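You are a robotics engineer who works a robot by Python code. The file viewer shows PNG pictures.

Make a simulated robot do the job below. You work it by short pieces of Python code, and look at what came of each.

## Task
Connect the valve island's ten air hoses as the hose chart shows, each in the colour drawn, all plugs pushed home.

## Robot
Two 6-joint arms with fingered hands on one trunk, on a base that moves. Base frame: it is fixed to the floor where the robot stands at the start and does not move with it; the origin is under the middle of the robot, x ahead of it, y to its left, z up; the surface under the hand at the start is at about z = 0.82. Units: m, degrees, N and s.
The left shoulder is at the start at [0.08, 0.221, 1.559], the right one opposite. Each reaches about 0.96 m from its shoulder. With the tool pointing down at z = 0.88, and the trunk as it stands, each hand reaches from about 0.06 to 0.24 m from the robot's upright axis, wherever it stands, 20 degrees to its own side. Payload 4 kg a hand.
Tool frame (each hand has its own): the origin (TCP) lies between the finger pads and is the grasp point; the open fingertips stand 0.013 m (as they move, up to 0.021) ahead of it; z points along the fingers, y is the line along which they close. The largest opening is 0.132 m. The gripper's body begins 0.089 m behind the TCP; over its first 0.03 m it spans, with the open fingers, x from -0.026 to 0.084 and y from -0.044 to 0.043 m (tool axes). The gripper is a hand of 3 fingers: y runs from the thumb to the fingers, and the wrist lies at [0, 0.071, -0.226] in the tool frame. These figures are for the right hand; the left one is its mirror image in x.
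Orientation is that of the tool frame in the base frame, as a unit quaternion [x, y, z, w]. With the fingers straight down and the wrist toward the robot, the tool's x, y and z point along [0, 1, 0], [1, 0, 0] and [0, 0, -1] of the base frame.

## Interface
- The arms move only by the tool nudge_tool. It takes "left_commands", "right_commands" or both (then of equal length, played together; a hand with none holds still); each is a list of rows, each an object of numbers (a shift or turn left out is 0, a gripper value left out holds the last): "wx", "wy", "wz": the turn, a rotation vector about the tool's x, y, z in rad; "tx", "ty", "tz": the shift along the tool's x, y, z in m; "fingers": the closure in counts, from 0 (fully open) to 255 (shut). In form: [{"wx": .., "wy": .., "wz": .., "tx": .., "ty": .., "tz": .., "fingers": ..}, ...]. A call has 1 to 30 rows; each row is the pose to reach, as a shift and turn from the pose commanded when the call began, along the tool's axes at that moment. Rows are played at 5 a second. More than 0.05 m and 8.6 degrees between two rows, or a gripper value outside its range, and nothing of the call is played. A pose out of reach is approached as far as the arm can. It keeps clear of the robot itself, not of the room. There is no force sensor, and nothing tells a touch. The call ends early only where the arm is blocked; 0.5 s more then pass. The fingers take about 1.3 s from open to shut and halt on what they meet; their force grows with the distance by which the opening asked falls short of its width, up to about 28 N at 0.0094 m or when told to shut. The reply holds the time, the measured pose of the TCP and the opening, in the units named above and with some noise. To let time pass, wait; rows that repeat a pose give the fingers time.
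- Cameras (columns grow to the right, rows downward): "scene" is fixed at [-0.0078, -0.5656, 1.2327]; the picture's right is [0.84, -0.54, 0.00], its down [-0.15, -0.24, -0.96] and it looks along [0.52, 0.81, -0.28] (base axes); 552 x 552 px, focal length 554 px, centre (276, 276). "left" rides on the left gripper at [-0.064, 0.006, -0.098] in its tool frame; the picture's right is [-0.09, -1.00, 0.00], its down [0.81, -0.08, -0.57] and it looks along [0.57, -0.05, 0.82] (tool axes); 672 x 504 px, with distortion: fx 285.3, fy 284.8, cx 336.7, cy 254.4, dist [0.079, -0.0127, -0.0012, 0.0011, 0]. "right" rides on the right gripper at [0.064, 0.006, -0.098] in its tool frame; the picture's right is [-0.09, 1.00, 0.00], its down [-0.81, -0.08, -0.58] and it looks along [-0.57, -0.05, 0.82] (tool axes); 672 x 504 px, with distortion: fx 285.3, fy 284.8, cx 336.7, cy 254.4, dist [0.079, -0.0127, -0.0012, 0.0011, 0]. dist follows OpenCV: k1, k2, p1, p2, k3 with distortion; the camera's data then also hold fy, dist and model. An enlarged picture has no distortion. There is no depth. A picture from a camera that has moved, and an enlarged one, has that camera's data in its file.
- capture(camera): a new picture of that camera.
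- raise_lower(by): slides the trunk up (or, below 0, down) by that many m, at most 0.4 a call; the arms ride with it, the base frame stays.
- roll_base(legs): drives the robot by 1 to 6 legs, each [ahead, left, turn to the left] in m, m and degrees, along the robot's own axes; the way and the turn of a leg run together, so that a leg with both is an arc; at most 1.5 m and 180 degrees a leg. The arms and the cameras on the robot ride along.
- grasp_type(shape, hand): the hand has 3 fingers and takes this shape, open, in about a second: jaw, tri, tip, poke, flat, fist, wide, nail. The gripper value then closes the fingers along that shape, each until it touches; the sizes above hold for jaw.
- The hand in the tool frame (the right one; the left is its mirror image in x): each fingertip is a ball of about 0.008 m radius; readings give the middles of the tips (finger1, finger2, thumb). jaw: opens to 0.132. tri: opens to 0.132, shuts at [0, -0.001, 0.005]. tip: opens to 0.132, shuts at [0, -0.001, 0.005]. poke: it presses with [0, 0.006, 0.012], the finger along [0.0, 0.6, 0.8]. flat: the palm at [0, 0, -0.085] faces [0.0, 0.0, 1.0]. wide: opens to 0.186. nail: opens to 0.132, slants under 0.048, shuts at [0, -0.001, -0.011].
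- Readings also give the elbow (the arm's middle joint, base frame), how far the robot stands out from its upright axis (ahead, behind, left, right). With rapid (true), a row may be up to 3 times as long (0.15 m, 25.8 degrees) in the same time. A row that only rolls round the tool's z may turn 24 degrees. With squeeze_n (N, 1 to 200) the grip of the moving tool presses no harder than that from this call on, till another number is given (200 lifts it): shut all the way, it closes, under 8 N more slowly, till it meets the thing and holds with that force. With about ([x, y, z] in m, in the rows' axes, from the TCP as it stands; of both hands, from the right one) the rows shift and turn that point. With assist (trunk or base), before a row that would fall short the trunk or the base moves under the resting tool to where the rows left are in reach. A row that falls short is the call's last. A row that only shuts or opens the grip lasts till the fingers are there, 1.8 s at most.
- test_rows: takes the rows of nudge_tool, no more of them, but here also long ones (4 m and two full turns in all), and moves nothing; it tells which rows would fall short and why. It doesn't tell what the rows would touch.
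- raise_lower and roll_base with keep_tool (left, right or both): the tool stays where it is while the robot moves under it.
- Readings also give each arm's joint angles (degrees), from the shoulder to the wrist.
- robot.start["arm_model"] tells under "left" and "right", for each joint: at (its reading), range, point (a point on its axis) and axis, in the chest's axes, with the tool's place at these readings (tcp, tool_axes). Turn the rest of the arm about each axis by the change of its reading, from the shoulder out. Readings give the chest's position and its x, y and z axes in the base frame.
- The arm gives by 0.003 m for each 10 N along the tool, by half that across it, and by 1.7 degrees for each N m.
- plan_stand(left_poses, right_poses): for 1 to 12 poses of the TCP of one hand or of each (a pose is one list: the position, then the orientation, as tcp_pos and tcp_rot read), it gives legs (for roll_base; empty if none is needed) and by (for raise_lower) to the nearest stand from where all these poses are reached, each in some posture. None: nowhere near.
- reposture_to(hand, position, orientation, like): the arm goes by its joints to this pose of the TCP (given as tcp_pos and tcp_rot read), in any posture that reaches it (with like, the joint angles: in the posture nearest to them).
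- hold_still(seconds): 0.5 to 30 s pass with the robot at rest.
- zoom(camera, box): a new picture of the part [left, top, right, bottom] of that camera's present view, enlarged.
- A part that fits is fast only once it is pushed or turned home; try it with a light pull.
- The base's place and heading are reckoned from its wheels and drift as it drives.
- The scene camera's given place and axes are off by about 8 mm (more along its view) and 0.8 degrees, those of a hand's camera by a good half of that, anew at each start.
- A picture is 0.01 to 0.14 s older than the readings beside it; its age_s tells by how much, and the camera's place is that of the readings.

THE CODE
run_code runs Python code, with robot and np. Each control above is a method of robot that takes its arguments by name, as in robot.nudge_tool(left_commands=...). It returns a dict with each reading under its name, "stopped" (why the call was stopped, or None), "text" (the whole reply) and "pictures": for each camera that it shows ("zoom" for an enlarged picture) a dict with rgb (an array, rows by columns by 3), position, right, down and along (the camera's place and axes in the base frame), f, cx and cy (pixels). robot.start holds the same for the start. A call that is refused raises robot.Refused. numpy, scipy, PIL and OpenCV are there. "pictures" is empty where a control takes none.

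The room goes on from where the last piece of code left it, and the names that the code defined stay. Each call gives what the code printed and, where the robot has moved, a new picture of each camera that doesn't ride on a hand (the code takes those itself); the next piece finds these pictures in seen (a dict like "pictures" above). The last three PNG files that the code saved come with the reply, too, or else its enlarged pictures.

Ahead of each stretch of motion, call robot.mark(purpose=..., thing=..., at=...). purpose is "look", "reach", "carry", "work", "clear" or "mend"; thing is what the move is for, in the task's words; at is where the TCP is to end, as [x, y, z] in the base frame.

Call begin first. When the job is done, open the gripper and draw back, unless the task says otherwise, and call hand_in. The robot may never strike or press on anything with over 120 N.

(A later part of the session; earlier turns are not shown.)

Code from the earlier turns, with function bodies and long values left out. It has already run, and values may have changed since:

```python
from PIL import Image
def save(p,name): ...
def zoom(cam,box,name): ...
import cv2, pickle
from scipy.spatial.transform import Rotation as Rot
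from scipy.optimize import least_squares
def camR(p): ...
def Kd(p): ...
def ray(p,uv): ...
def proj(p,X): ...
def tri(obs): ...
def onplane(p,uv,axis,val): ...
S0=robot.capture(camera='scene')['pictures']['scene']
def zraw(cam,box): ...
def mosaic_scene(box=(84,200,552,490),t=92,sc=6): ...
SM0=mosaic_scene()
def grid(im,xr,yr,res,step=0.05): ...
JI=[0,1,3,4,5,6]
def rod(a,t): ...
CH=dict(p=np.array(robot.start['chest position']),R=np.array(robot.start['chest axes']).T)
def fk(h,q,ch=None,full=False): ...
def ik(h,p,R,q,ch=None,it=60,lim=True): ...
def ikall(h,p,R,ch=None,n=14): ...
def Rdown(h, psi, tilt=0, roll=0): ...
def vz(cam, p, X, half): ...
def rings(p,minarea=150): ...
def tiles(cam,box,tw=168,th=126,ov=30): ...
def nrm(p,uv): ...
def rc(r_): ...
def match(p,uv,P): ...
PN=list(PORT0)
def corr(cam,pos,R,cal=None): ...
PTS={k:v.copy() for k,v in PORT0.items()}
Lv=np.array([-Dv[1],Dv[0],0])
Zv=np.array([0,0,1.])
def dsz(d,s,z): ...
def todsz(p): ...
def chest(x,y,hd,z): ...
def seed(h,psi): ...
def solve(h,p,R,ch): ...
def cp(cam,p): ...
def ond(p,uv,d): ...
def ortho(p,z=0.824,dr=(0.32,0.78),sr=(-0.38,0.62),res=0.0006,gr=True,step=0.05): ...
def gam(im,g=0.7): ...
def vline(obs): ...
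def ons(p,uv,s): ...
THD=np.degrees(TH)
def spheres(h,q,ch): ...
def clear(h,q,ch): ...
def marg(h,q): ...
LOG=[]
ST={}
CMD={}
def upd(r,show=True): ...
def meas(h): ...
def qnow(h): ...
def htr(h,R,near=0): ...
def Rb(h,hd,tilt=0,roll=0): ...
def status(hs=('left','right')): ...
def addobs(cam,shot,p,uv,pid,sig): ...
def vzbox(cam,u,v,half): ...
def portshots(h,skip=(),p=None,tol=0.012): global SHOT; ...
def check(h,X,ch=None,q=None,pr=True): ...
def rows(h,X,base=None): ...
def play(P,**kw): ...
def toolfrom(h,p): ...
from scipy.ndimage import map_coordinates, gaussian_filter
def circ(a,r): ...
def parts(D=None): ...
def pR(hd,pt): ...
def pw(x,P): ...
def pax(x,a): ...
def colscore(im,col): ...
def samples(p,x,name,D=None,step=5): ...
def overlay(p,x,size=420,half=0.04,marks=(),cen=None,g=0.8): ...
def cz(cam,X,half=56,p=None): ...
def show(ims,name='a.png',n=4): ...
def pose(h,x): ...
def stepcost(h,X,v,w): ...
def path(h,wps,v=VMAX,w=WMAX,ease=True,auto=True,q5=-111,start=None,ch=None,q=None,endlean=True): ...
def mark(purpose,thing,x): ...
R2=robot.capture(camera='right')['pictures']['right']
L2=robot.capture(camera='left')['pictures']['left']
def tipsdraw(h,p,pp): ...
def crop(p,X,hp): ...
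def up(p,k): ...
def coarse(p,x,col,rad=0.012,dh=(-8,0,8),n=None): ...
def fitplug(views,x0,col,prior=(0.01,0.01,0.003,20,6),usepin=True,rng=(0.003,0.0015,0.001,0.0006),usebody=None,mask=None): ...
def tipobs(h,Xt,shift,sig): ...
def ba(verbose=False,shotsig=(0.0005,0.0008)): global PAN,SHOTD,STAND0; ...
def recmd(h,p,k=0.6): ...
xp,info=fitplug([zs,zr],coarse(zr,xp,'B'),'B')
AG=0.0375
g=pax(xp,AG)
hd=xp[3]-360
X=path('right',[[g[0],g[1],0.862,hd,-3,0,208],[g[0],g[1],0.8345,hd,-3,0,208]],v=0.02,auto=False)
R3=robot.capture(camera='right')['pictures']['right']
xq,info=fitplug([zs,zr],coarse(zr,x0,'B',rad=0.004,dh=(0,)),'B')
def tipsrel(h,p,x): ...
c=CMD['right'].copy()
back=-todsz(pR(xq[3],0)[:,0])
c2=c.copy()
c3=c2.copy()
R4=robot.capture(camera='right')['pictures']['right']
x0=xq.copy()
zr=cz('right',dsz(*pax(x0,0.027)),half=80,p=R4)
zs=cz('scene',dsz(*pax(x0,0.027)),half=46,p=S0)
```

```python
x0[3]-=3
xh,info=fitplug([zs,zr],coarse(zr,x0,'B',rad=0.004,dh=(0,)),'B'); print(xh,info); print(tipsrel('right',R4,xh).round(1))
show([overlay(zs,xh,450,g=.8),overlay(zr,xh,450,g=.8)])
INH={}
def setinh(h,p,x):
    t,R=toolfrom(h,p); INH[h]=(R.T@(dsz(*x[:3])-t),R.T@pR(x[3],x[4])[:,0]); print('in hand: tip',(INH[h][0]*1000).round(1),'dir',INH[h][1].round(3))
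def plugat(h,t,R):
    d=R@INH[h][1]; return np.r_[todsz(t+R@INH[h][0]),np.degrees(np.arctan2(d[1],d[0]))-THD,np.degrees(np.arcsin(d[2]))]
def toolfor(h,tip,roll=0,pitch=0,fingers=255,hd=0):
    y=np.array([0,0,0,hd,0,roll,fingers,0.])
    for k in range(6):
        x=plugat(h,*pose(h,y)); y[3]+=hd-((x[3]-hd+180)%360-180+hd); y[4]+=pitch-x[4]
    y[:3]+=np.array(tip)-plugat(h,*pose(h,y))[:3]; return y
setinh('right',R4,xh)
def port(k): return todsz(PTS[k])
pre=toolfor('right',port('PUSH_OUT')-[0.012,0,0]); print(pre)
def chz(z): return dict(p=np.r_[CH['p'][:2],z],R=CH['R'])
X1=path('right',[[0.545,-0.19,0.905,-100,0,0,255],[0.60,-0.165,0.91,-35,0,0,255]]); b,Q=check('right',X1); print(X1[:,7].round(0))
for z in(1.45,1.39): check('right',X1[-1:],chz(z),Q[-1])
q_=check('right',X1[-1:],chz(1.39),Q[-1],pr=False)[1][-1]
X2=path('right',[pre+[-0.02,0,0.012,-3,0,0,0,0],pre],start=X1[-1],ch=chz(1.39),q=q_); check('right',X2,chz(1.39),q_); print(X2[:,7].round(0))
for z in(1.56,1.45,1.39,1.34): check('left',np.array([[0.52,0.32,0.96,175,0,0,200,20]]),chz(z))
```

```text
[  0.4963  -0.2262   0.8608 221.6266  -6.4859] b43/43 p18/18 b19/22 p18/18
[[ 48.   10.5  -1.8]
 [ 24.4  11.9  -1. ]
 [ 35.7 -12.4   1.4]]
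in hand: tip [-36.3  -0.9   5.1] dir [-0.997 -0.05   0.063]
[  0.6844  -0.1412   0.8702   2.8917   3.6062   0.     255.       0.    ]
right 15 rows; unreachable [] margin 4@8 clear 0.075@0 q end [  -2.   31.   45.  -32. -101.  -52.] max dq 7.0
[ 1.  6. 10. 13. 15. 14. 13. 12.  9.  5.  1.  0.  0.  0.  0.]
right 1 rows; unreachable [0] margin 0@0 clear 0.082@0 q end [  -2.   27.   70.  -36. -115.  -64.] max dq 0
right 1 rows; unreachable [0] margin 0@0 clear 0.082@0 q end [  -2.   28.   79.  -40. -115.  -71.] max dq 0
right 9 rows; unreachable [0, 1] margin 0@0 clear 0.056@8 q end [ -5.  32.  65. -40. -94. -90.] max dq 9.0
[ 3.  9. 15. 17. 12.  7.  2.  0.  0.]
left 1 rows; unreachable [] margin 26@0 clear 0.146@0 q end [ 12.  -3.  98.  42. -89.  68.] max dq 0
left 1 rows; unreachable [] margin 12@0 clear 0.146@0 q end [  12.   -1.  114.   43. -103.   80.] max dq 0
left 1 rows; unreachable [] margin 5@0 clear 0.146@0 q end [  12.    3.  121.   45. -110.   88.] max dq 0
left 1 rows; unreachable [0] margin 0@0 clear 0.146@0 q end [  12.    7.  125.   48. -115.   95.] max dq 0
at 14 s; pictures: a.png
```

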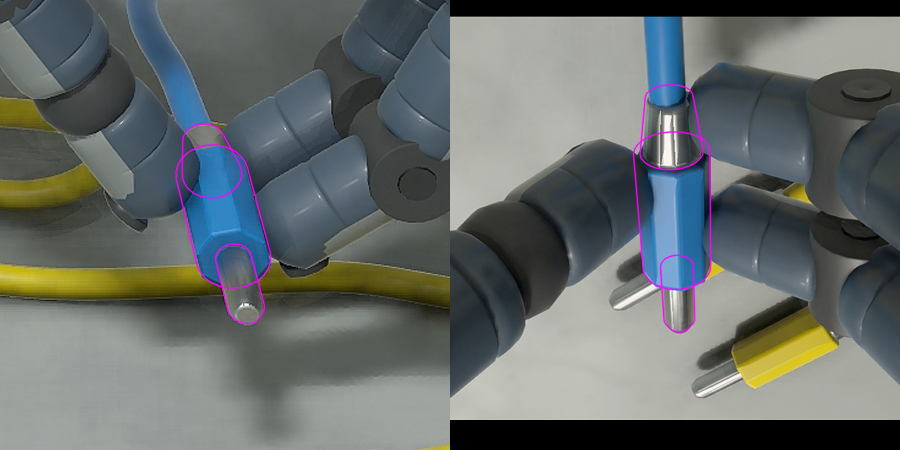

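```python
def trunk(z):
    by=float(z-CH['p'][2]); r=upd(robot.raise_lower(by=by,keep_tool='both'))
    for h in CMD: print(h,'after trunk',((todsz(meas(h)[0])-CMD[h][:3])*1000).round(1),CH['p'][2])
via=[0.64,-0.152,0.895,-8,4,0,255,8]
X1=path('right',[[0.55,-0.19,0.905,-95,0,0,255],via]); b,Q=check('right',X1)
b2,Q2=check('right',X1[-1:],chz(1.40),Q[-1])
LPARK=[0.53,0.32,0.96,175,0,0,208,28]
XL=path('left',[LPARK],w=4); b3,_=check('left',XL); check('left',XL[-1:],chz(1.33))
assert not(b or b2 or b3)
play({'right':X1,'left':XL}); trunk(1.40)
X2=path('right',[pre],v=0.02,auto=False); b,_=check('right',X2); assert not b
play({'right':X2}); status()
def look(h,k,col,size=520,half=0.032,fit=True,scene=True,name='a.png',prior=(0.003,0.003,0.003,4,4)):
    p=robot.capture(camera=h)['pictures'][h]; t,R=toolfrom(h,p); x0=plugat(h,t,R); P=PTS[k]
    cen=0.5*(P+dsz(*pax(x0,0.035))); zr=cz(h,cen,half=72,p=p); zs=cz('scene',cen,half=46,p=S0); sh=np.zeros(3)
    rr=[(match(zr,rc(r_),{k2:PTS[k2] for k2 in PN}),r_) for r_ in rings(zr)]; rr=[(m[0]!=k,m,r_) for m,r_ in rr if m[1]<45]
    if rr:
        _,m,r_=min(rr,key=lambda a:a[0]); o,v=ray(zr,rc(r_)); Pm=PTS[m[0]]; sh=Pm-(o+v*((Pm-o)@v)); zr['position']=zr['position']+sh; x0[:3]+=todsz(sh); print('ring',m[0],'cam shift',(todsz(sh)*1000).round(1))
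    else: print('no ring')
    x=x0
    if fit:
        x,info=fitplug([zr,zs] if scene else [zr],x0,col,prior=prior,rng=(0.002,0.0015,0.001,0.0006)); print(info)
        INH[h]=(R.T@(dsz(*x[:3])-t-sh),R.T@pR(x[3],x[4])[:,0])
    print('tip-port mm',((x[:3]-port(k))*1000).round(1),'hd,pitch',x[3:].round(1),'moved in hand',((x-x0)*[1000,1000,1000,1,1]).round(1),'tool-cmd',(todsz(t+sh-pose(h,CMD[h])[0])*1000).round(1))
    show([overlay(zr,x,size,half,[P],cen),overlay(zs,x,size,half,[P],cen)],name)
    global LAST; LAST=dict(p=p,zr=zr,zs=zs,x=x,cen=cen); return x
x=look('right','PUSH_OUT','B')
```

```text
right 19 rows; unreachable [] margin 4@5 clear 0.075@0 q end [ -5.  24.  53. -41. -79. -64.] max dq 7.0
right 1 rows; unreachable [] margin 14@0 clear 0.120@0 q end [  -5.   21.   84.  -41. -101.  -82.] max dq 0
left 9 rows; unreachable [] margin 6@0 clear 0.135@0 q end [ 12.  -6.  99.  44. -83.  61.] max dq 4.0
left 1 rows; unreachable [] margin 4@0 clear 0.146@0 q end [  12.    4.  128.   48. -111.   89.] max dq 0
left after trunk [ 0.2  0.4 -0.1] 1.3984
right after trunk [-1.8 -0.   0.7] 1.3984
right 5 rows; unreachable [] margin 15@0 clear 0.056@4 q end [ -5.  32.  63. -40. -93. -89.] max dq 6.0
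left dsz [0.5302 0.3205 0.9596] htr [174.2 -27.8  -2.7] w 0.0262 q [  12.   -2.  122.   45. -102.   80.] chest z 1.3984 t 26.9
right dsz [ 0.6844 -0.1405  0.869 ] htr [2.8 3.6 0. ] w 0.0161 q [ -5.  31.  64. -40. -93. -90.] chest z 1.3984 t 26.9
ring PUSH_OUT cam shift [-1.1  0.1 -1.3]
b28/30 p12/15 b25/26 p1/3
tip-port mm [-13.2   0.9  -3. ] hd,pitch [ 1.3 -3.5] moved in hand [-0.2  0.3 -1.7  1.3 -3.3] tool-cmd [-1.   0.6 -1.3]
at 27 s; pictures: scene, a.png
```

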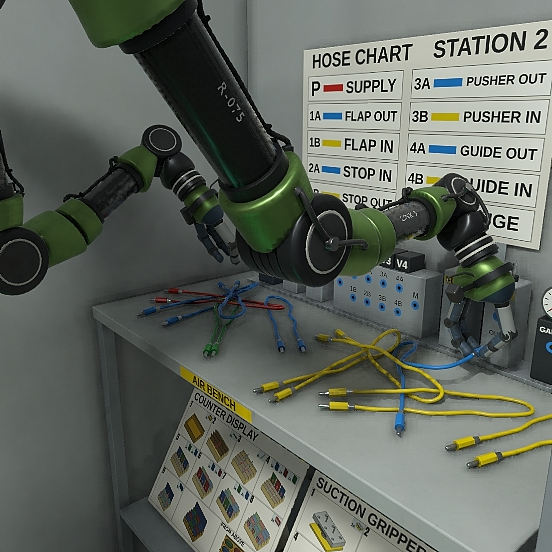

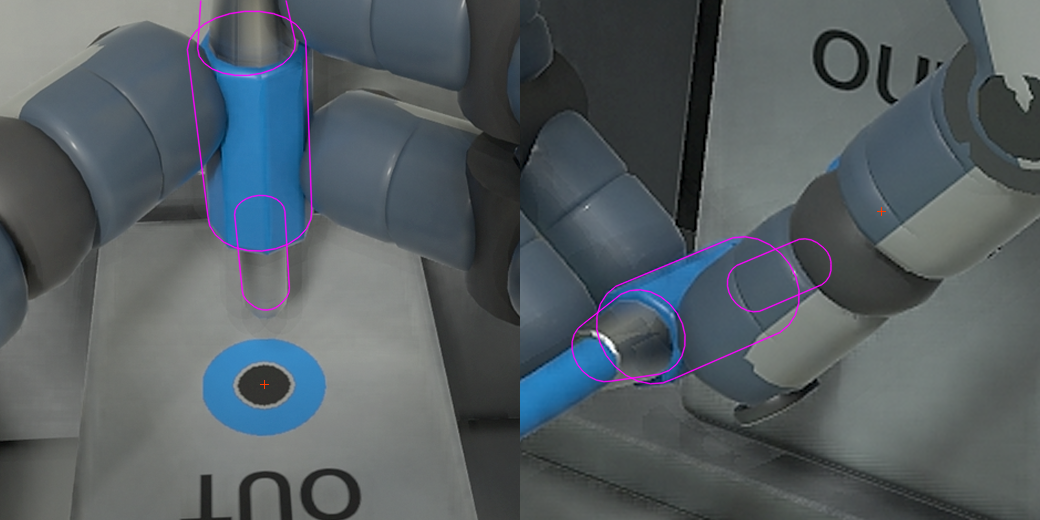

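```python
setinh('right',R4,xh); p=LAST['p']; t,R=toolfrom('right',p); xo=plugat('right',t,R); print(xo,xo[:3]-port('PUSH_OUT'))
zn=cz('right',dsz(*pax(xo,0.027)),half=80,p=p)
A=overlay(zr,None,600,0.036,cen=dsz(*pax(xh,0.027)));B=overlay(zn,None,600,0.036,cen=dsz(*pax(xo,0.027)))
M=np.dstack([A[...,2],B[...,2],B[...,2]])
show([A[:,150:450],B[:,150:450],M[:,150:450],overlay(zn,xo,600,0.036,cen=dsz(*pax(xo,0.027)))[:,150:450]])
xs=xo.copy(); xs[:3]+=np.array([-1.1,0.1,-1.3])/1000
show([overlay(LAST['zs'],xs,500,0.032,cen=dsz(*pax(xo,0.03)))],'b.png')
```

```text
in hand: tip [-36.3  -0.9   5.1] dir [-0.997 -0.05   0.063]
[ 0.721  -0.1398  0.8672 -0.0812 -0.1238] [-0.0119  0.0005 -0.0001]
at 27 s; pictures: a.png, b.png
```

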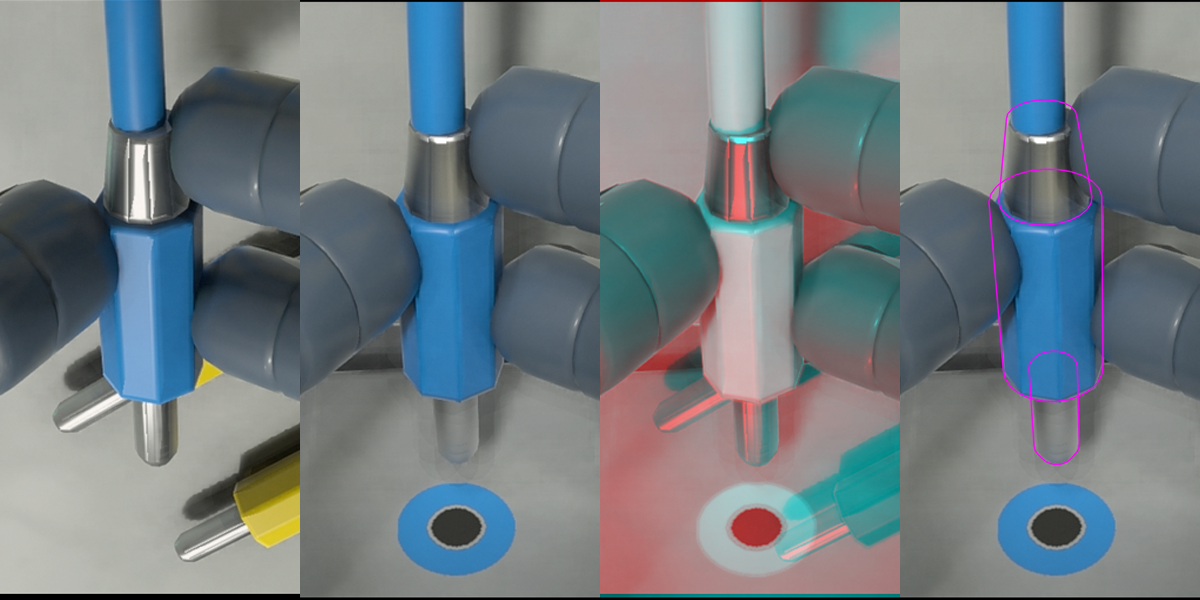

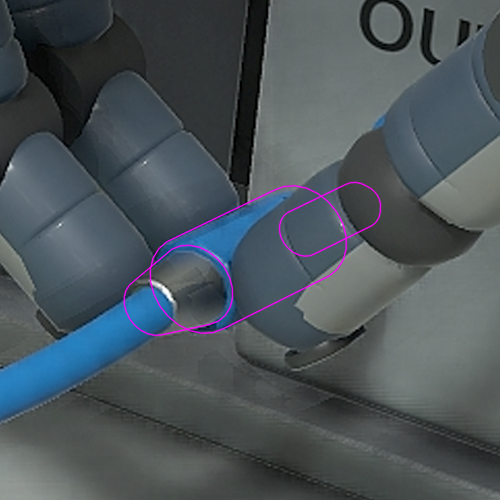

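```python
def look(h,k,col,size=480,half=0.04,fit=True,scene=True,name='a.png',prior=(0.003,0.003,0.003,0.5,0.15),keep=False,usepin=True):
    p=robot.capture(camera=h)['pictures'][h]; t,R=toolfrom(h,p); x0=plugat(h,t,R); P=PTS[k]
    cen=0.5*(P+dsz(*pax(x0,0.052))); zr=cz(h,cen,half=84,p=p); zs=cz('scene',cen,half=46,p=S0); sh=np.zeros(3)
    rr=[(match(zr,rc(r_),{k2:PTS[k2] for k2 in PN}),r_) for r_ in rings(zr)]; rr=[(m[0]!=k,m,r_) for m,r_ in rr if m[1]<45]
    if rr:
        _,m,r_=min(rr,key=lambda a:a[0]); o,v=ray(zr,rc(r_)); Pm=PTS[m[0]]; sh=Pm-(o+v*((Pm-o)@v)); zr['position']=zr['position']+sh; x0[:3]+=todsz(sh); print('ring',m[0],'cam shift',(todsz(sh)*1000).round(1))
    else: print('no ring')
    x=x0
    if fit:
        x,info=fitplug([zr,zs] if scene else [zr],x0,col,prior=prior,rng=(0.002,0.0015,0.001,0.0006),usepin=usepin); print(info)
        if keep: INH[h]=(R.T@(dsz(*x[:3])-t-sh),R.T@pR(x[3],x[4])[:,0])
    print('tip-port mm',((x[:3]-port(k))*1000).round(1),'hd,pitch',x[3:].round(1),'moved in hand',((x-x0)*[1000,1000,1000,1,1]).round(1),'tool-cmd',(todsz(t+sh-pose(h,CMD[h])[0])*1000).round(1))
    show([overlay(zr,x,size,half,[P],cen),overlay(zs,x,size,half,[P],cen)],name)
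    global LAST; LAST=dict(p=p,zr=zr,zs=zs,x=x,cen=cen); return x
x=look('right','PUSH_OUT','B')
```

```text
ring PUSH_OUT cam shift [-1.1  0.1 -1.3]
b26/32 p18/18 b21/28 p1/4
tip-port mm [-13.4   0.6  -1.4] hd,pitch [ 0.1 -0.2] moved in hand [-0.4  0.   0.   0.2 -0. ] tool-cmd [-1.   0.6 -1.3]
at 27 s; pictures: a.png
```

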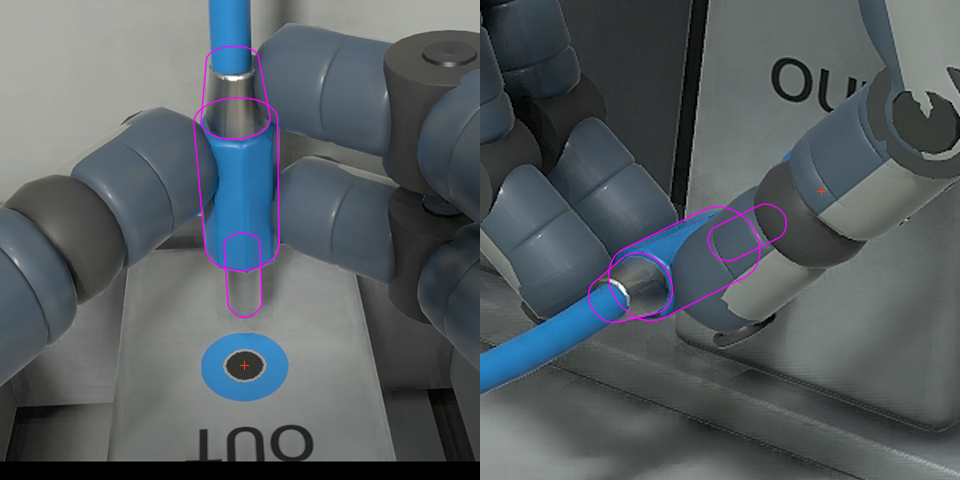

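```python
def step(h,dd,n=3,fingers=None,**kw):
    c=CMD[h].copy(); e=c.copy(); e[:3]+=np.array(dd)/1000
    if fingers is not None: e[6]=fingers
    return play({h:np.array([c+(e-c)*(i+1)/n for i in range(n)])},**kw)
mark('work','blue hose plug into PUSHER OUT',CMD['right']+[0.03,0,0,0,0,0,0,0])
step('right',[10,-0.6,1.4],n=2)
x=look('right','PUSH_OUT','B',usepin=False)
```

```text
no ring
b23/33 b22/27
tip-port mm [-4.8 -0.9  1. ] hd,pitch [-0.3 -0.1] moved in hand [-1.4 -0.7  0.2 -0.2 -0. ] tool-cmd [-1.4  0.5 -0.6]
at 28 s; pictures: scene, a.png
```

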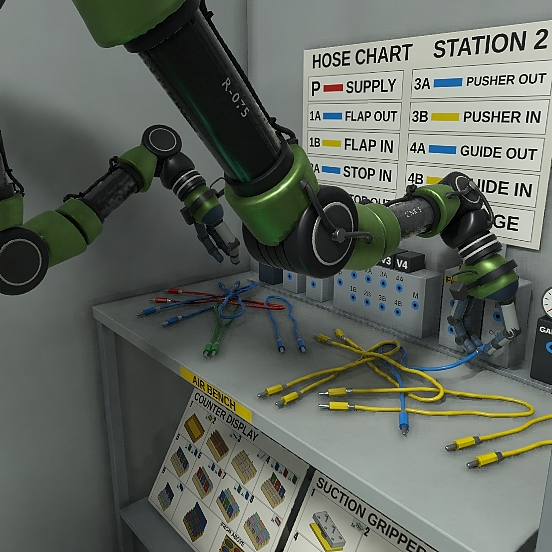

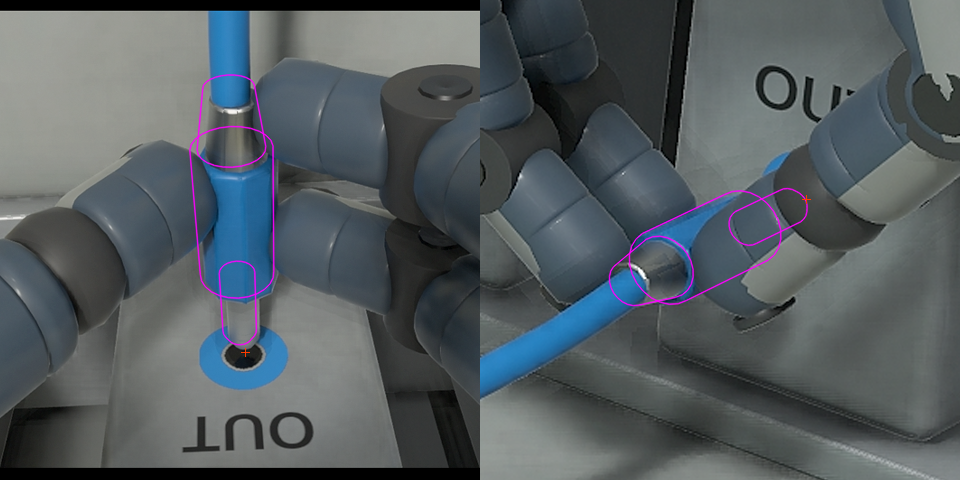

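```python
RR=0.009
def ringfit(z,k,fitr=False):
    P=PTS[k]; sc=gaussian_filter(colscore(z['rgb'],'B'),0.8); a_=np.linspace(0,2*np.pi,90,endpoint=False); C=np.cos(a_)[:,None]*Lv+np.sin(a_)[:,None]*Zv
    v=P-z['position']; mm=np.linalg.norm(v)/z['f']; v/=np.linalg.norm(v); e1=np.cross(v,Zv);e1/=np.linalg.norm(e1);e2=np.cross(v,e1); y=np.array([0,0,RR])
    for rg in(0.003,0.0012,0.0006):
        cen=P+y[0]*e1+y[1]*e2; U=proj(z,cen+y[2]*C); T=np.roll(U,-1,0)-np.roll(U,1,0); n=np.stack([T[:,1],-T[:,0]],1); n/=np.linalg.norm(n,axis=1)[:,None]; n*=np.sign(((U-U.mean(0))*n).sum(1))[:,None]
        N=max(3,int(rg/mm)); ts=np.arange(-N-2,N+2.1,0.5); M=[]
        for i in range(90):
            s_=map_coordinates(sc,(U[i]+ts[:,None]*n[i]-0.5).T[::-1],order=1,mode='nearest'); g=s_[:-8]-s_[8:]; j=g.argmax()
            if g[j]>0.5: sl=slice(max(j-4,0),j+5); w_=np.clip(g[sl]-0.6*g[j],0,None); M.append((i,U[i]+n[i]*(ts[4:-4][sl]@w_/w_.sum())))
        if len(M)<15: return None,0
        I=np.array([m[0] for m in M]);Q=np.array([m[1] for m in M])
        f=lambda y:np.r_[((proj(z,P+y[0]*e1+y[1]*e2+y[2]*C[I])-Q)*n[I]).sum(1)*mm/max(0.00012,rg/6),(y[2]-RR)/(0.002 if fitr else 0.00002)]
        s=least_squares(f,y,x_scale=1e-3,loss='cauchy'); y=s.x
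    if fitr: print('ring radius',y[2])
    return -(y[0]*e1+y[1]*e2),int((np.abs(s.fun)<1.5).sum())
print(ringfit(LAST['zr'],'PUSH_OUT',True)); print(ringfit(cp('scene',SM0),'FLAP_OUT',True),ringfit(cp('scene',SM0),'PUSH_OUT',True),ringfit(cp('scene',SM0),'2B',True))
```

```text
ring radius 0.008293275377218095
(array([-0.0004,  0.0004, -0.0003]), 79)
ring radius 0.00838814029989954
ring radius 0.008403220471438018
ring radius 0.008336668765654857
(array([-0.0001,  0.0001,  0.    ]), 91) (array([-0.0001,  0.0001,  0.    ]), 91) (array([-0.0001,  0.0001,  0.0001]), 91)
at 28 s; pictures: none, as the robot has not moved
```

```python
RR=0.00833
def look(h,k,col,size=460,half=0.04,fit=True,scene=True,name='a.png',prior=(0.003,0.003,0.003,0.5,0.15),keep=False,usepin=True,pic=True):
    p=robot.capture(camera=h)['pictures'][h]; t,R=toolfrom(h,p); x0=plugat(h,t,R); P=PTS[k]
    cen=0.5*(P+dsz(*pax(x0,0.052))); zr=cz(h,cen,half=84,p=p); zs=cz('scene',cen,half=46,p=S0)
    sh,n=ringfit(zr,k)
    if sh is None or n<20: sh=np.zeros(3)
    zr['position']=zr['position']+sh; x0[:3]+=todsz(sh); x=x0; info=''
    if fit:
        x,info=fitplug([zr,zs] if scene else [zr],x0,col,prior=prior,rng=(0.0015,0.001,0.0006),usepin=usepin)
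        if keep: INH[h]=(R.T@(dsz(*x[:3])-t-sh),R.T@pR(x[3],x[4])[:,0])
    print('ring',n,(todsz(sh)*1000).round(1),info,'| tip-port',((x[:3]-port(k))*1000).round(1),'hd,pitch',x[3:].round(1),'| vs model',((x-x0)*[1000,1000,1000,1,1]).round(1),'| tool-cmd',(todsz(t+sh-pose(h,CMD[h])[0])*1000).round(1))
    ims=[overlay(zr,x,size,half,[P],cen),overlay(zs,x,size,half,[P],cen)]
    if pic: show(ims,name)
    global LAST; LAST=dict(p=p,zr=zr,zs=zs,x=x,cen=cen,ims=ims,x0=x0); return x
x=look('right','PUSH_OUT','B',usepin=False,pic=False)
e=(x[:3]-port('PUSH_OUT'))*1000
if np.hypot(e[1],e[2])<1.0:
    c=CMD['right'].copy(); X=np.array([c+np.r_[dd/1000,-e[1]*0.0005,-e[2]*0.0005,0,0,0,0,0] for dd in np.linspace(3,-e[0]+13,5)])
    play({'right':X}); status(['right']); print(ST['right_fingertips'])
    x=look('right','PUSH_OUT','B',usepin=False)
```

```text
ring 78 [-0.3  0.5 -0.3] b23/33 b22/28 | tip-port [-4.4 -0.5  0.7] hd,pitch [-0.2 -0.1] | vs model [-0.7 -0.8  0.2 -0.2 -0. ] | tool-cmd [-1.8  0.9 -0.9]
right dsz [ 0.7077 -0.1407  0.8701] htr [ 2.8  3.3 -0.2] w 0.0161 q [ -5.  36.  56. -40. -91. -88.] chest z 1.3984 t 29.1
[[0.0111, 0.012, 0.0039], [-0.0124, 0.0125, 0.0039], [-0.0002, -0.0115, 0.0015]]
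ring 66 [-0.8  0.3 -0.8] b23/33 b22/27 | tip-port [ 9.3 -0.5 -0.1] hd,pitch [-0.1 -0.3] | vs model [-0.7 -0.8  0.1 -0.1 -0. ] | tool-cmd [-5.4  0.7 -1.1]
at 29 s; pictures: scene, a.png
```

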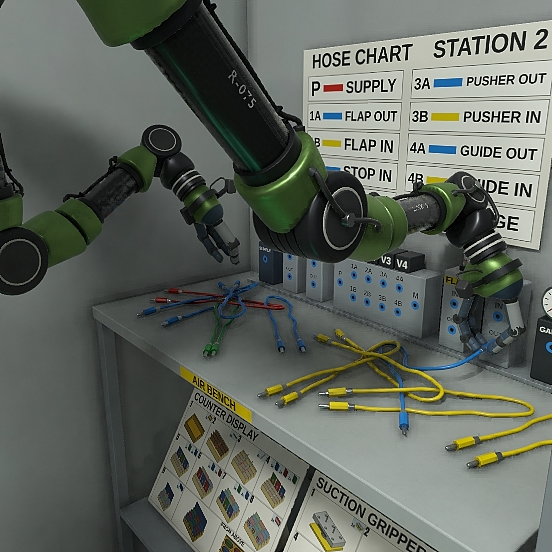

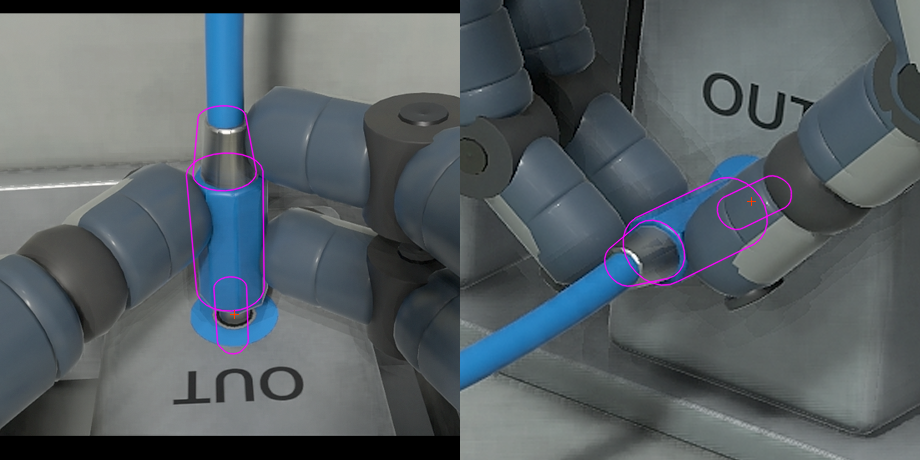

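```python
p=robot.capture(camera='right')['pictures']['right']
Image.fromarray(gam(zraw('right',[230,130,672,504])['rgb'],0.75)).save('a.png')
Image.fromarray(gam(zraw('scene',[425,240,545,372])['rgb'],0.75)).save('b.png')
Image.fromarray(gam(zraw('right',[286,260,398,344])['rgb'],0.75)).save('c.png')
for l in LOG[-3:]: print(l['right_tcp_pos'],l['right_tcp_rot'],l['right_joint angles'],todsz(fk('right',np.array(l['right_joint angles'])[JI])[0]),l['chest position'])
```

```text
[0.6973, -0.0435, 0.869] [-0.094, 0.995, 0.003, 0.031] [-5.2, 31.3, 0.0, 64.5, -40.2, -93.2, -89.5] [ 0.6795 -0.1418  0.8704] [0.0042, 0.0997, 1.3984]
[0.7072, -0.0437, 0.8702] [-0.094, 0.995, 0.002, 0.031] [-5.1, 33.2, 0.0, 61.5, -40.2, -92.4, -88.9] [ 0.6888 -0.1421  0.8715] [0.0042, 0.0997, 1.3984]
[0.7204, -0.0405, 0.8701] [-0.094, 0.995, 0.001, 0.029] [-5.0, 36.5, 0.0, 55.7, -40.2, -90.6, -87.5] [ 0.7037 -0.142   0.8707] [0.0032, 0.0996, 1.3984]
at 29 s; pictures: a.png, b.png, c.png
```

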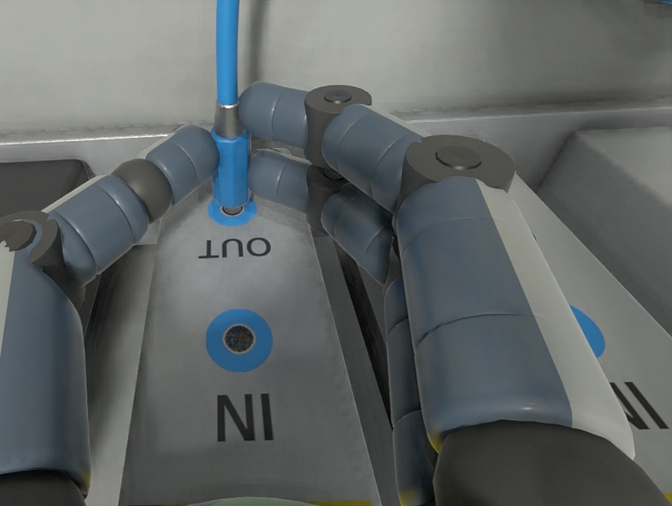

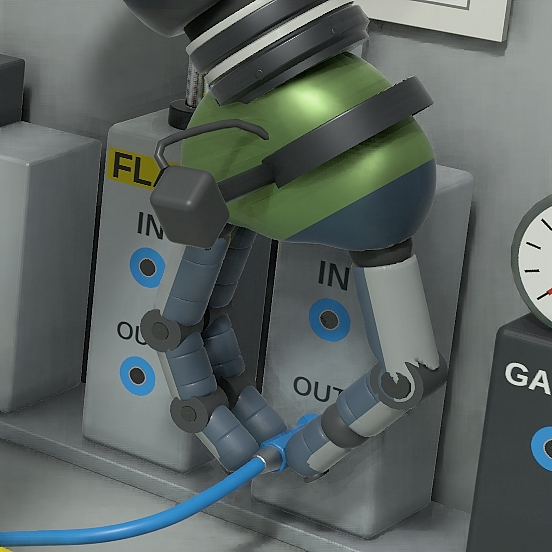

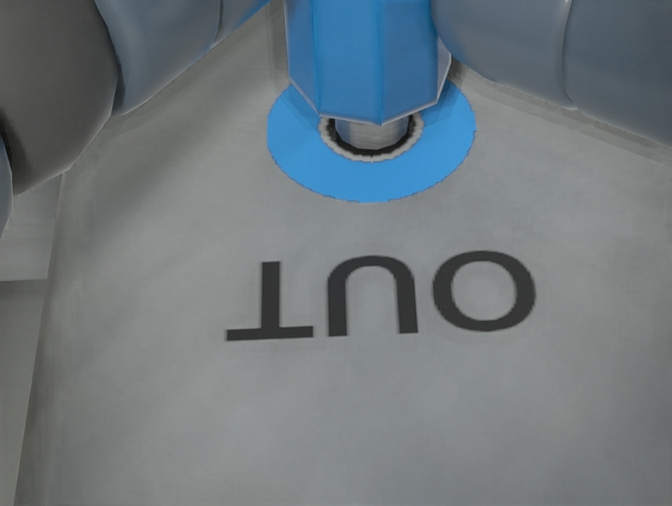

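```python
step('right',[2.5,0,0],n=2); status(['right']); print(ST['right_fingertips'],ST['chest position'],todsz(fk('right',qnow('right'))[0]))
x=look('right','PUSH_OUT','B',usepin=False)
Image.fromarray(gam(zraw('right',[286,260,398,344])['rgb'],0.75)).save('c.png')
```

```text
right dsz [ 0.7091 -0.1416  0.8696] htr [ 2.8  3.3 -0.2] w 0.0161 q [ -5.  37.  55. -40. -90. -87.] chest z 1.3993 t 29.8
[[0.0111, 0.012, 0.0039], [-0.0124, 0.0125, 0.0039], [-0.0002, -0.0115, 0.0015]] [0.0028, 0.0994, 1.3993] [ 0.7052 -0.1419  0.872 ]
ring 66 [-1.3 -0.5 -1.2] b27/33 b22/26 | tip-port [ 9.7 -0.6 -0.1] hd,pitch [-0.3 -0.3] | vs model [-0.7 -0.9 -0.  -0.1 -0. ] | tool-cmd [-7.5  0.8 -1. ]
at 30 s; pictures: scene, a.png, c.png
```

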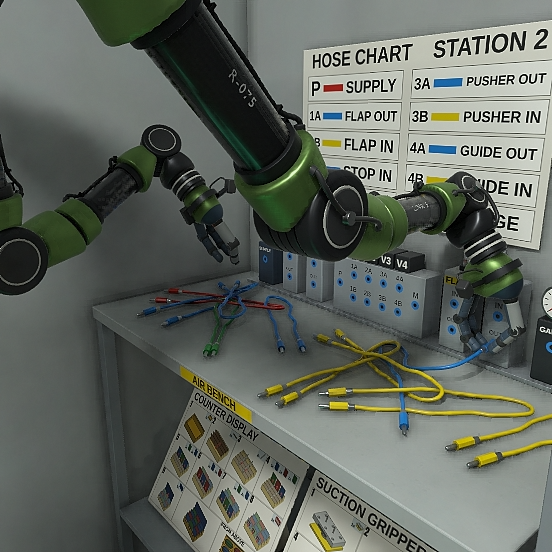

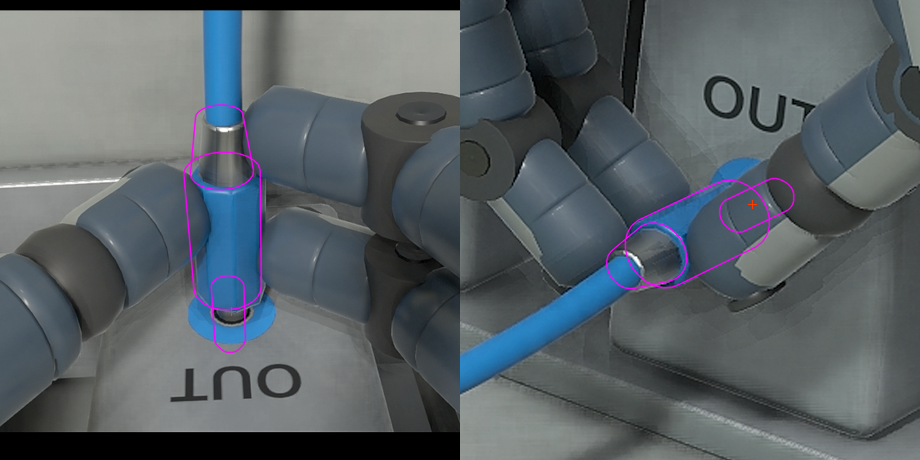

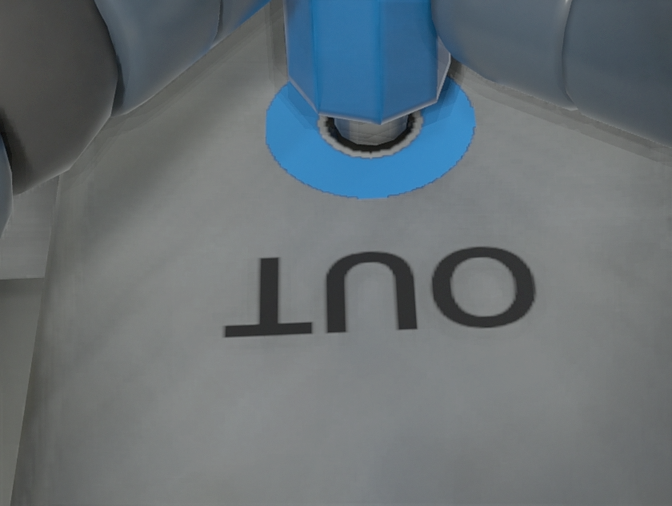

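```python
step('right',[-8,0,0],n=3); status(['right']); print(ST['right_fingertips'],ST['chest position'],todsz(fk('right',qnow('right'))[0]))
x=look('right','PUSH_OUT','B',usepin=False,pic=False)
Image.fromarray(gam(zraw('right',[286,260,398,344])['rgb'],0.75)).save('c.png')
```

```text
right dsz [ 0.7085 -0.1411  0.872 ] htr [ 2.8  3.8 -0.1] w 0.016 q [ -5.  36.  57. -40. -91. -88.] chest z 1.4001 t 30.7
[[0.0111, 0.012, 0.0039], [-0.0124, 0.0125, 0.0039], [-0.0002, -0.0115, 0.0015]] [0.0059, 0.0997, 1.4001] [ 0.7048 -0.1419  0.8735]
ring 64 [-0.8 -0.6 -0.8] b27/32 b20/26 | tip-port [ 9.7 -0.6  0.7] hd,pitch [-0.2  0.1] | vs model [ 0.1 -1.  -0.4 -0.2 -0. ] | tool-cmd [-0.4  0.8 -0. ]
at 32 s; pictures: scene, c.png
```

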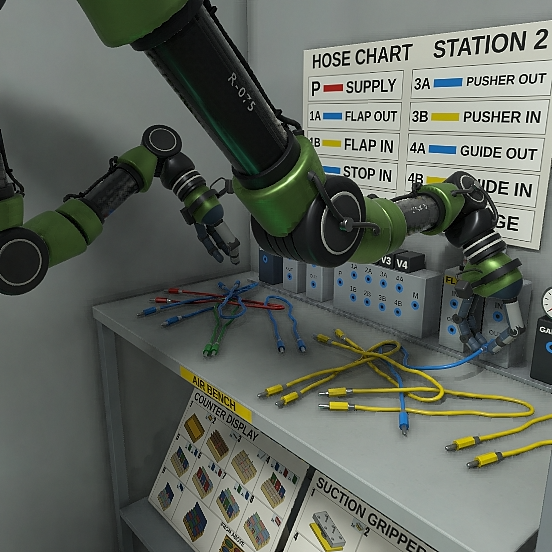

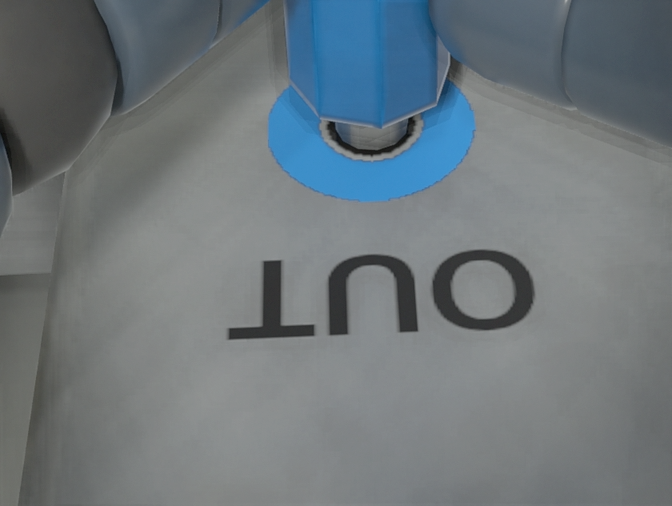

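```python
step('right',[-1.5,0,0],n=2)
for l in LOG[-7:]: print(l['clock'],todsz(np.array(l['right_tcp_pos'])),l['robot x, y, heading'],l['chest position'],l['chest axes'][0],l['right_joint angles'])
x=look('right','PUSH_OUT','B',usepin=False,pic=False); print(CMD['right'])
Image.fromarray(gam(zraw('right',[286,260,398,344])['rgb'],0.75)).save('c.png')
```

```text
25.6 [ 0.6382 -0.152   0.8957] [-0.0006, 0.0998, 7.8] [0.0037, 0.0996, 1.3984] [0.9902, 0.1396, -0.0023] [-5.0, 20.5, 0.0, 85.3, -41.4, -101.1, -82.5]
26.9 [ 0.6844 -0.1405  0.869 ] [-0.0006, 0.0998, 7.8] [0.0042, 0.0997, 1.3984] [0.9902, 0.1396, -0.0027] [-5.2, 31.3, 0.0, 64.5, -40.2, -93.2, -89.5]
27.8 [ 0.6942 -0.1421  0.8702] [-0.0006, 0.0998, 7.8] [0.0042, 0.0997, 1.3984] [0.9902, 0.1396, -0.0026] [-5.1, 33.2, 0.0, 61.5, -40.2, -92.4, -88.9]
29.1 [ 0.7077 -0.1407  0.8701] [-0.0007, 0.0998, 7.8] [0.0032, 0.0996, 1.3984] [0.9902, 0.1394, -0.002] [-5.0, 36.5, 0.0, 55.7, -40.2, -90.6, -87.5]
29.8 [ 0.7091 -0.1416  0.8696] [-0.0006, 0.0998, 7.8] [0.0028, 0.0994, 1.3993] [0.9902, 0.1395, -0.0013] [-5.0, 36.9, 0.0, 55.0, -40.2, -90.4, -87.4]
30.7 [ 0.7085 -0.1411  0.872 ] [-0.0004, 0.0999, 7.8] [0.0059, 0.0997, 1.4001] [0.9901, 0.14, -0.0032] [-5.0, 35.7, 0.0, 57.4, -40.2, -90.8, -87.7]
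32.4 [ 0.7051 -0.1401  0.8714] [-0.0006, 0.0998, 7.8] [0.0054, 0.0997, 1.4001] [0.9902, 0.1396, -0.003] [-5.1, 35.2, 0.0, 58.3, -40.2, -91.1, -87.9]
ring 68 [-0.2 -0.1 -0.2] b23/34 b22/28 | tip-port [ 6.7 -0.4  0.4] hd,pitch [-0.2 -0. ] | vs model [-1.1 -0.9  0.8 -0.1 -0. ] | tool-cmd [-0.6  0.9 -1.5]
[  0.7048  -0.1415   0.8712   2.8917   3.6062   0.     255.       0.    ]
at 32 s; pictures: scene, c.png
```

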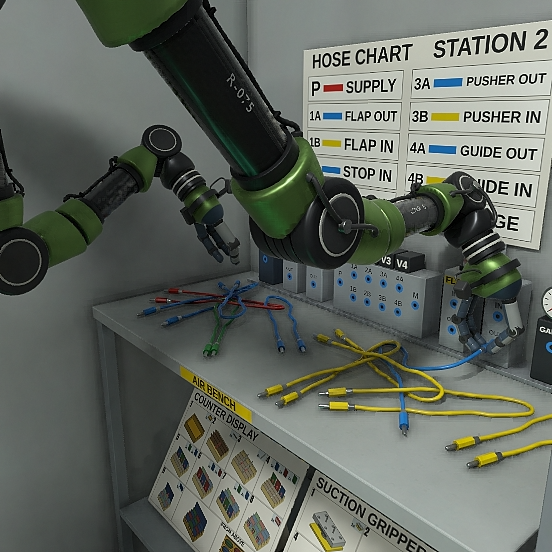

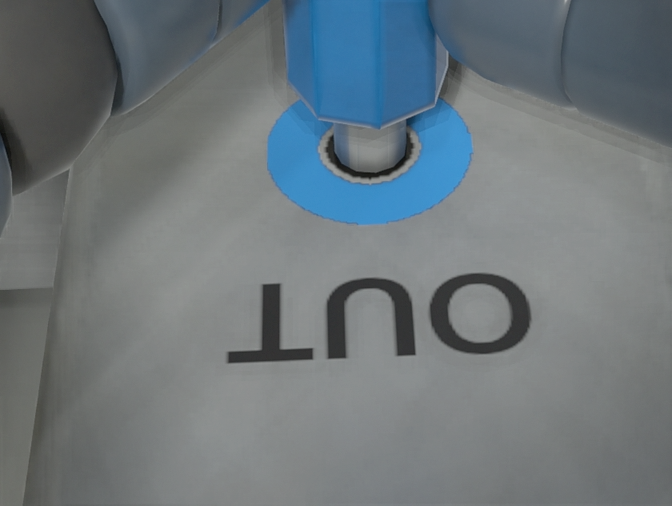

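```python
zc=zraw('right',[286,260,398,344]); print({k:v for k,v in zc.items() if k in('f','cx','cy')})
def toview(src,dst):
    k=dst['f']/src['f']; A=np.array([[k,0,dst['cx']-0.5-k*(src['cx']-0.5)],[0,k,dst['cy']-0.5-k*(src['cy']-0.5)]])
    return cv2.warpAffine(src['rgb'],A,dst['rgb'].shape[1::-1],flags=cv2.INTER_CUBIC)
import glob,os
fs=sorted(glob.glob('*zoom.png'),key=os.path.getmtime)[-14:]; print(fs)
ims=[gam(toview(zn,zc),0.75)[:260,200:560],gam(zc['rgb'],0.75)[:260,200:560]]
for im in ims:
    for y in (100,120,140): cv2.line(im,(0,y),(60,y),(255,0,0),1)
show(ims)
print([ (l['clock'],l['right_fingertips'][1]) for l in LOG[-9:]])
```

```text
{'f': 1717.3, 'cx': 304.4, 'cy': -32.6}
[]
[(13.2, [-0.0125, 0.0122, 0.0046]), (22.4, [-0.0125, 0.0122, 0.0046]), (25.6, [-0.0125, 0.0122, 0.0046]), (26.9, [-0.0125, 0.0122, 0.0046]), (27.8, [-0.0125, 0.0122, 0.0046]), (29.1, [-0.0124, 0.0125, 0.0039]), (29.8, [-0.0124, 0.0125, 0.0039]), (30.7, [-0.0124, 0.0125, 0.0039]), (32.4, [-0.0124, 0.0125, 0.0039])]
at 32 s; pictures: a.png
```

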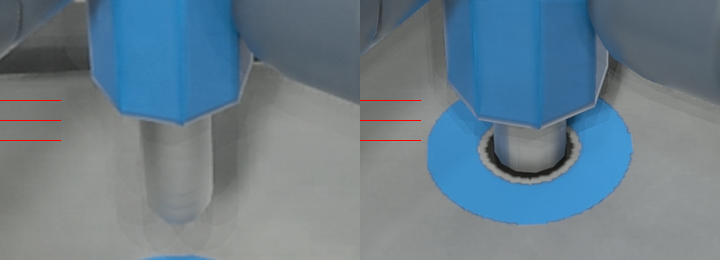

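```python
def retilt(h,c,dt,a=0.008):
    y=c.copy(); y[4]+=dt; y[:3]+=pax(plugat(h,*pose(h,c)),a)-pax(plugat(h,*pose(h,y)),a); return y
c=retilt('right',CMD['right'],3,0.004); X=np.array([c+np.r_[dd/1000,0,0,0,0,0,0,0] for dd in(0,3,6)])
play({'right':X}); status(['right']); print(ST['right_fingertips'],ST['chest position'])
x=look('right','PUSH_OUT','B',usepin=False,prior=(0.003,0.003,0.003,0.5,1.5))
Image.fromarray(gam(zraw('right',[286,260,398,344])['rgb'],0.75)).save('c.png')
```

```text
right dsz [ 0.707  -0.1413  0.8686] htr [2.8 6.  0. ] w 0.016 q [ -5.  34.  60. -40. -89. -86.] chest z 1.3999 t 33.4
[[0.0111, 0.012, 0.0039], [-0.0124, 0.0125, 0.0039], [-0.0002, -0.0115, 0.0015]] [0.0031, 0.1001, 1.3999]
ring 67 [-0.7 -0.  -0.7] b25/34 b27/30 | tip-port [ 7.8 -0.6 -0.5] hd,pitch [-0.2  1.5] | vs model [-1.9 -0.9  0.5  0.  -0.9] | tool-cmd [-4.8  0.8 -1.9]
at 33 s; pictures: scene, a.png, c.png
```

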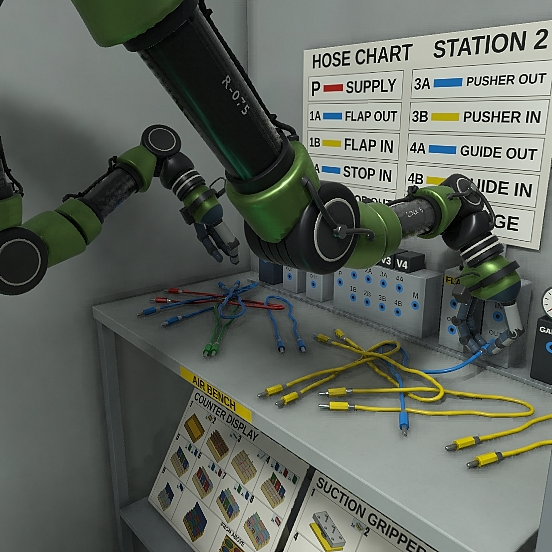

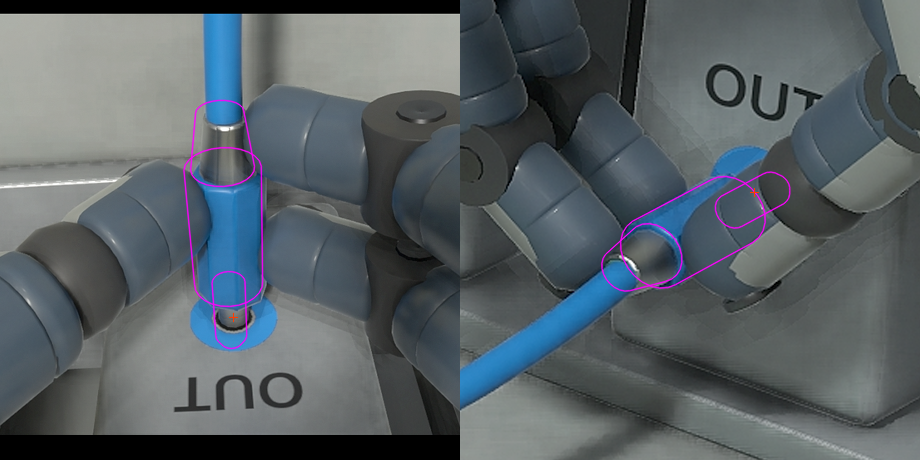

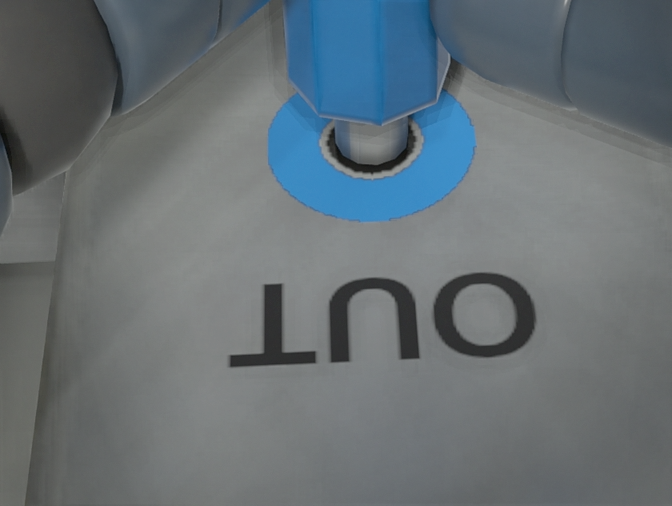

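```python
def depthpic(name='c.png'):
    z=zraw('right',[286,260,398,344]); Image.fromarray(gam(z['rgb'],0.75)[:300]).save(name)
c=retilt('right',CMD['right'],-4,0.008); c[0]-=0.005; c[2]+=0.0003
X=np.array([c+np.r_[dd/1000,0,0,0,0,0,0,0] for dd in(0,0,2.5,5,7)])
play({'right':X},squeeze_n=6); status(['right']); print(ST['right_fingertips'],ST['chest position'],CMD['right'])
x=look('right','PUSH_OUT','B',usepin=False,prior=(0.003,0.003,0.003,0.5,1.5)); depthpic()
```

```text
right dsz [ 0.7092 -0.1408  0.8725] htr [ 2.8  2.5 -0. ] w 0.0122 q [ -5.  38.  54. -40. -91. -88.] chest z 1.3997 t 34.7
[[0.0118, 0.0115, 0.004], [-0.0116, 0.0122, 0.0048], [0.0003, -0.0123, 0.0035]] [0.0036, 0.0989, 1.3997] [  0.7129  -0.1415   0.8718   2.8917   2.6062   0.     255.       0.    ]
ring 68 [-1.5 -0.2 -1.3] b24/29 b16/21 | tip-port [13.7 -0.9 -1.1] hd,pitch [ 0.  -0.6] | vs model [ 1.4 -1.3 -1.3  0.1  0.5] | tool-cmd [-4.2  0.8 -0.7]
at 35 s; pictures: scene, a.png, c.png
```

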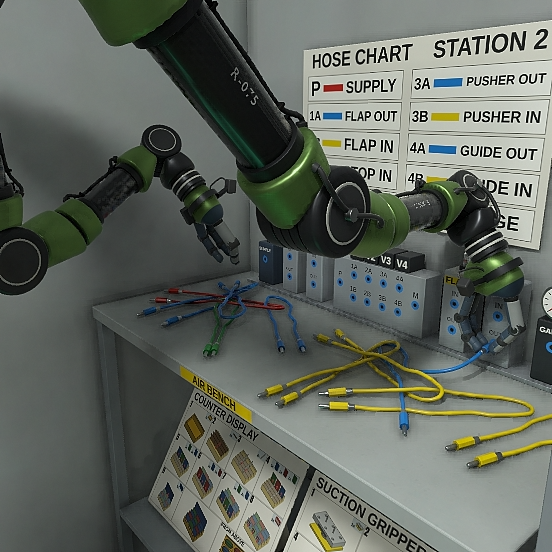

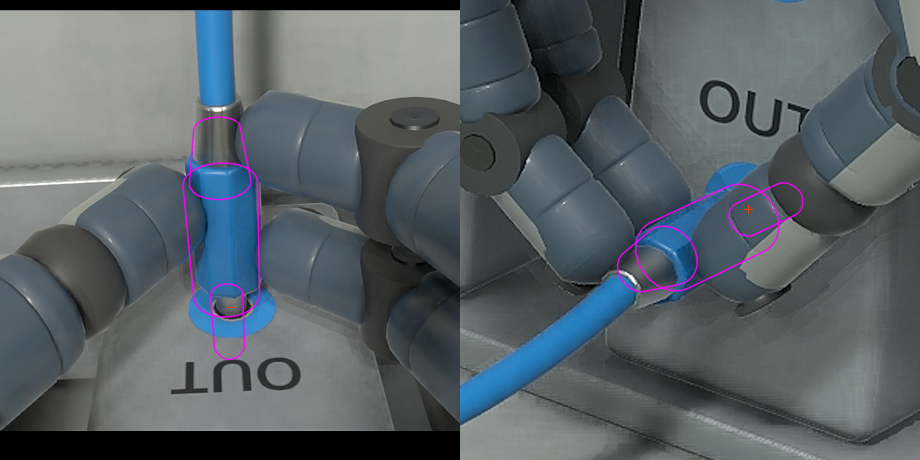

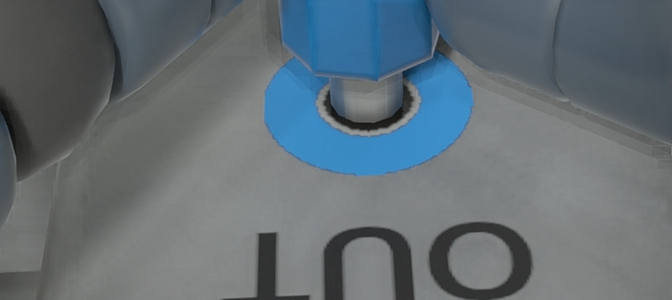

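```python
zr,zs=LAST['zr'],LAST['zs']; P=port('PUSH_OUT'); ims=[]
x0=np.r_[P+[0.0072,0,0.0003],0,4]
x,info=fitplug([zr,zs],x0,'B',prior=(0.003,0.003,0.003,3,3),usepin=False,rng=(0.0015,0.001,0.0006)); print(info,(x[:3]-P)*1000,x[3:])
cen=dsz(*pax(x,0.032))
show([overlay(zr,x,640,0.03,[PTS['PUSH_OUT']],cen),overlay(zs,x,640,0.03,[PTS['PUSH_OUT']],cen)])
show([overlay(zr,None,640,0.03,[],cen),overlay(zs,None,640,0.03,[],cen)],'b.png')
print(tipsrel('right',LAST['p'],x).round(1))
```

```text
b21/28 b24/27 [ 6.9178 -1.2622  0.5673] [-0.4431  2.8798]
[[ 41.8  11.7   2.1]
 [ 18.5  13.7   1.1]
 [ 29.  -11.5   2.5]]
at 35 s; pictures: a.png, b.png
```

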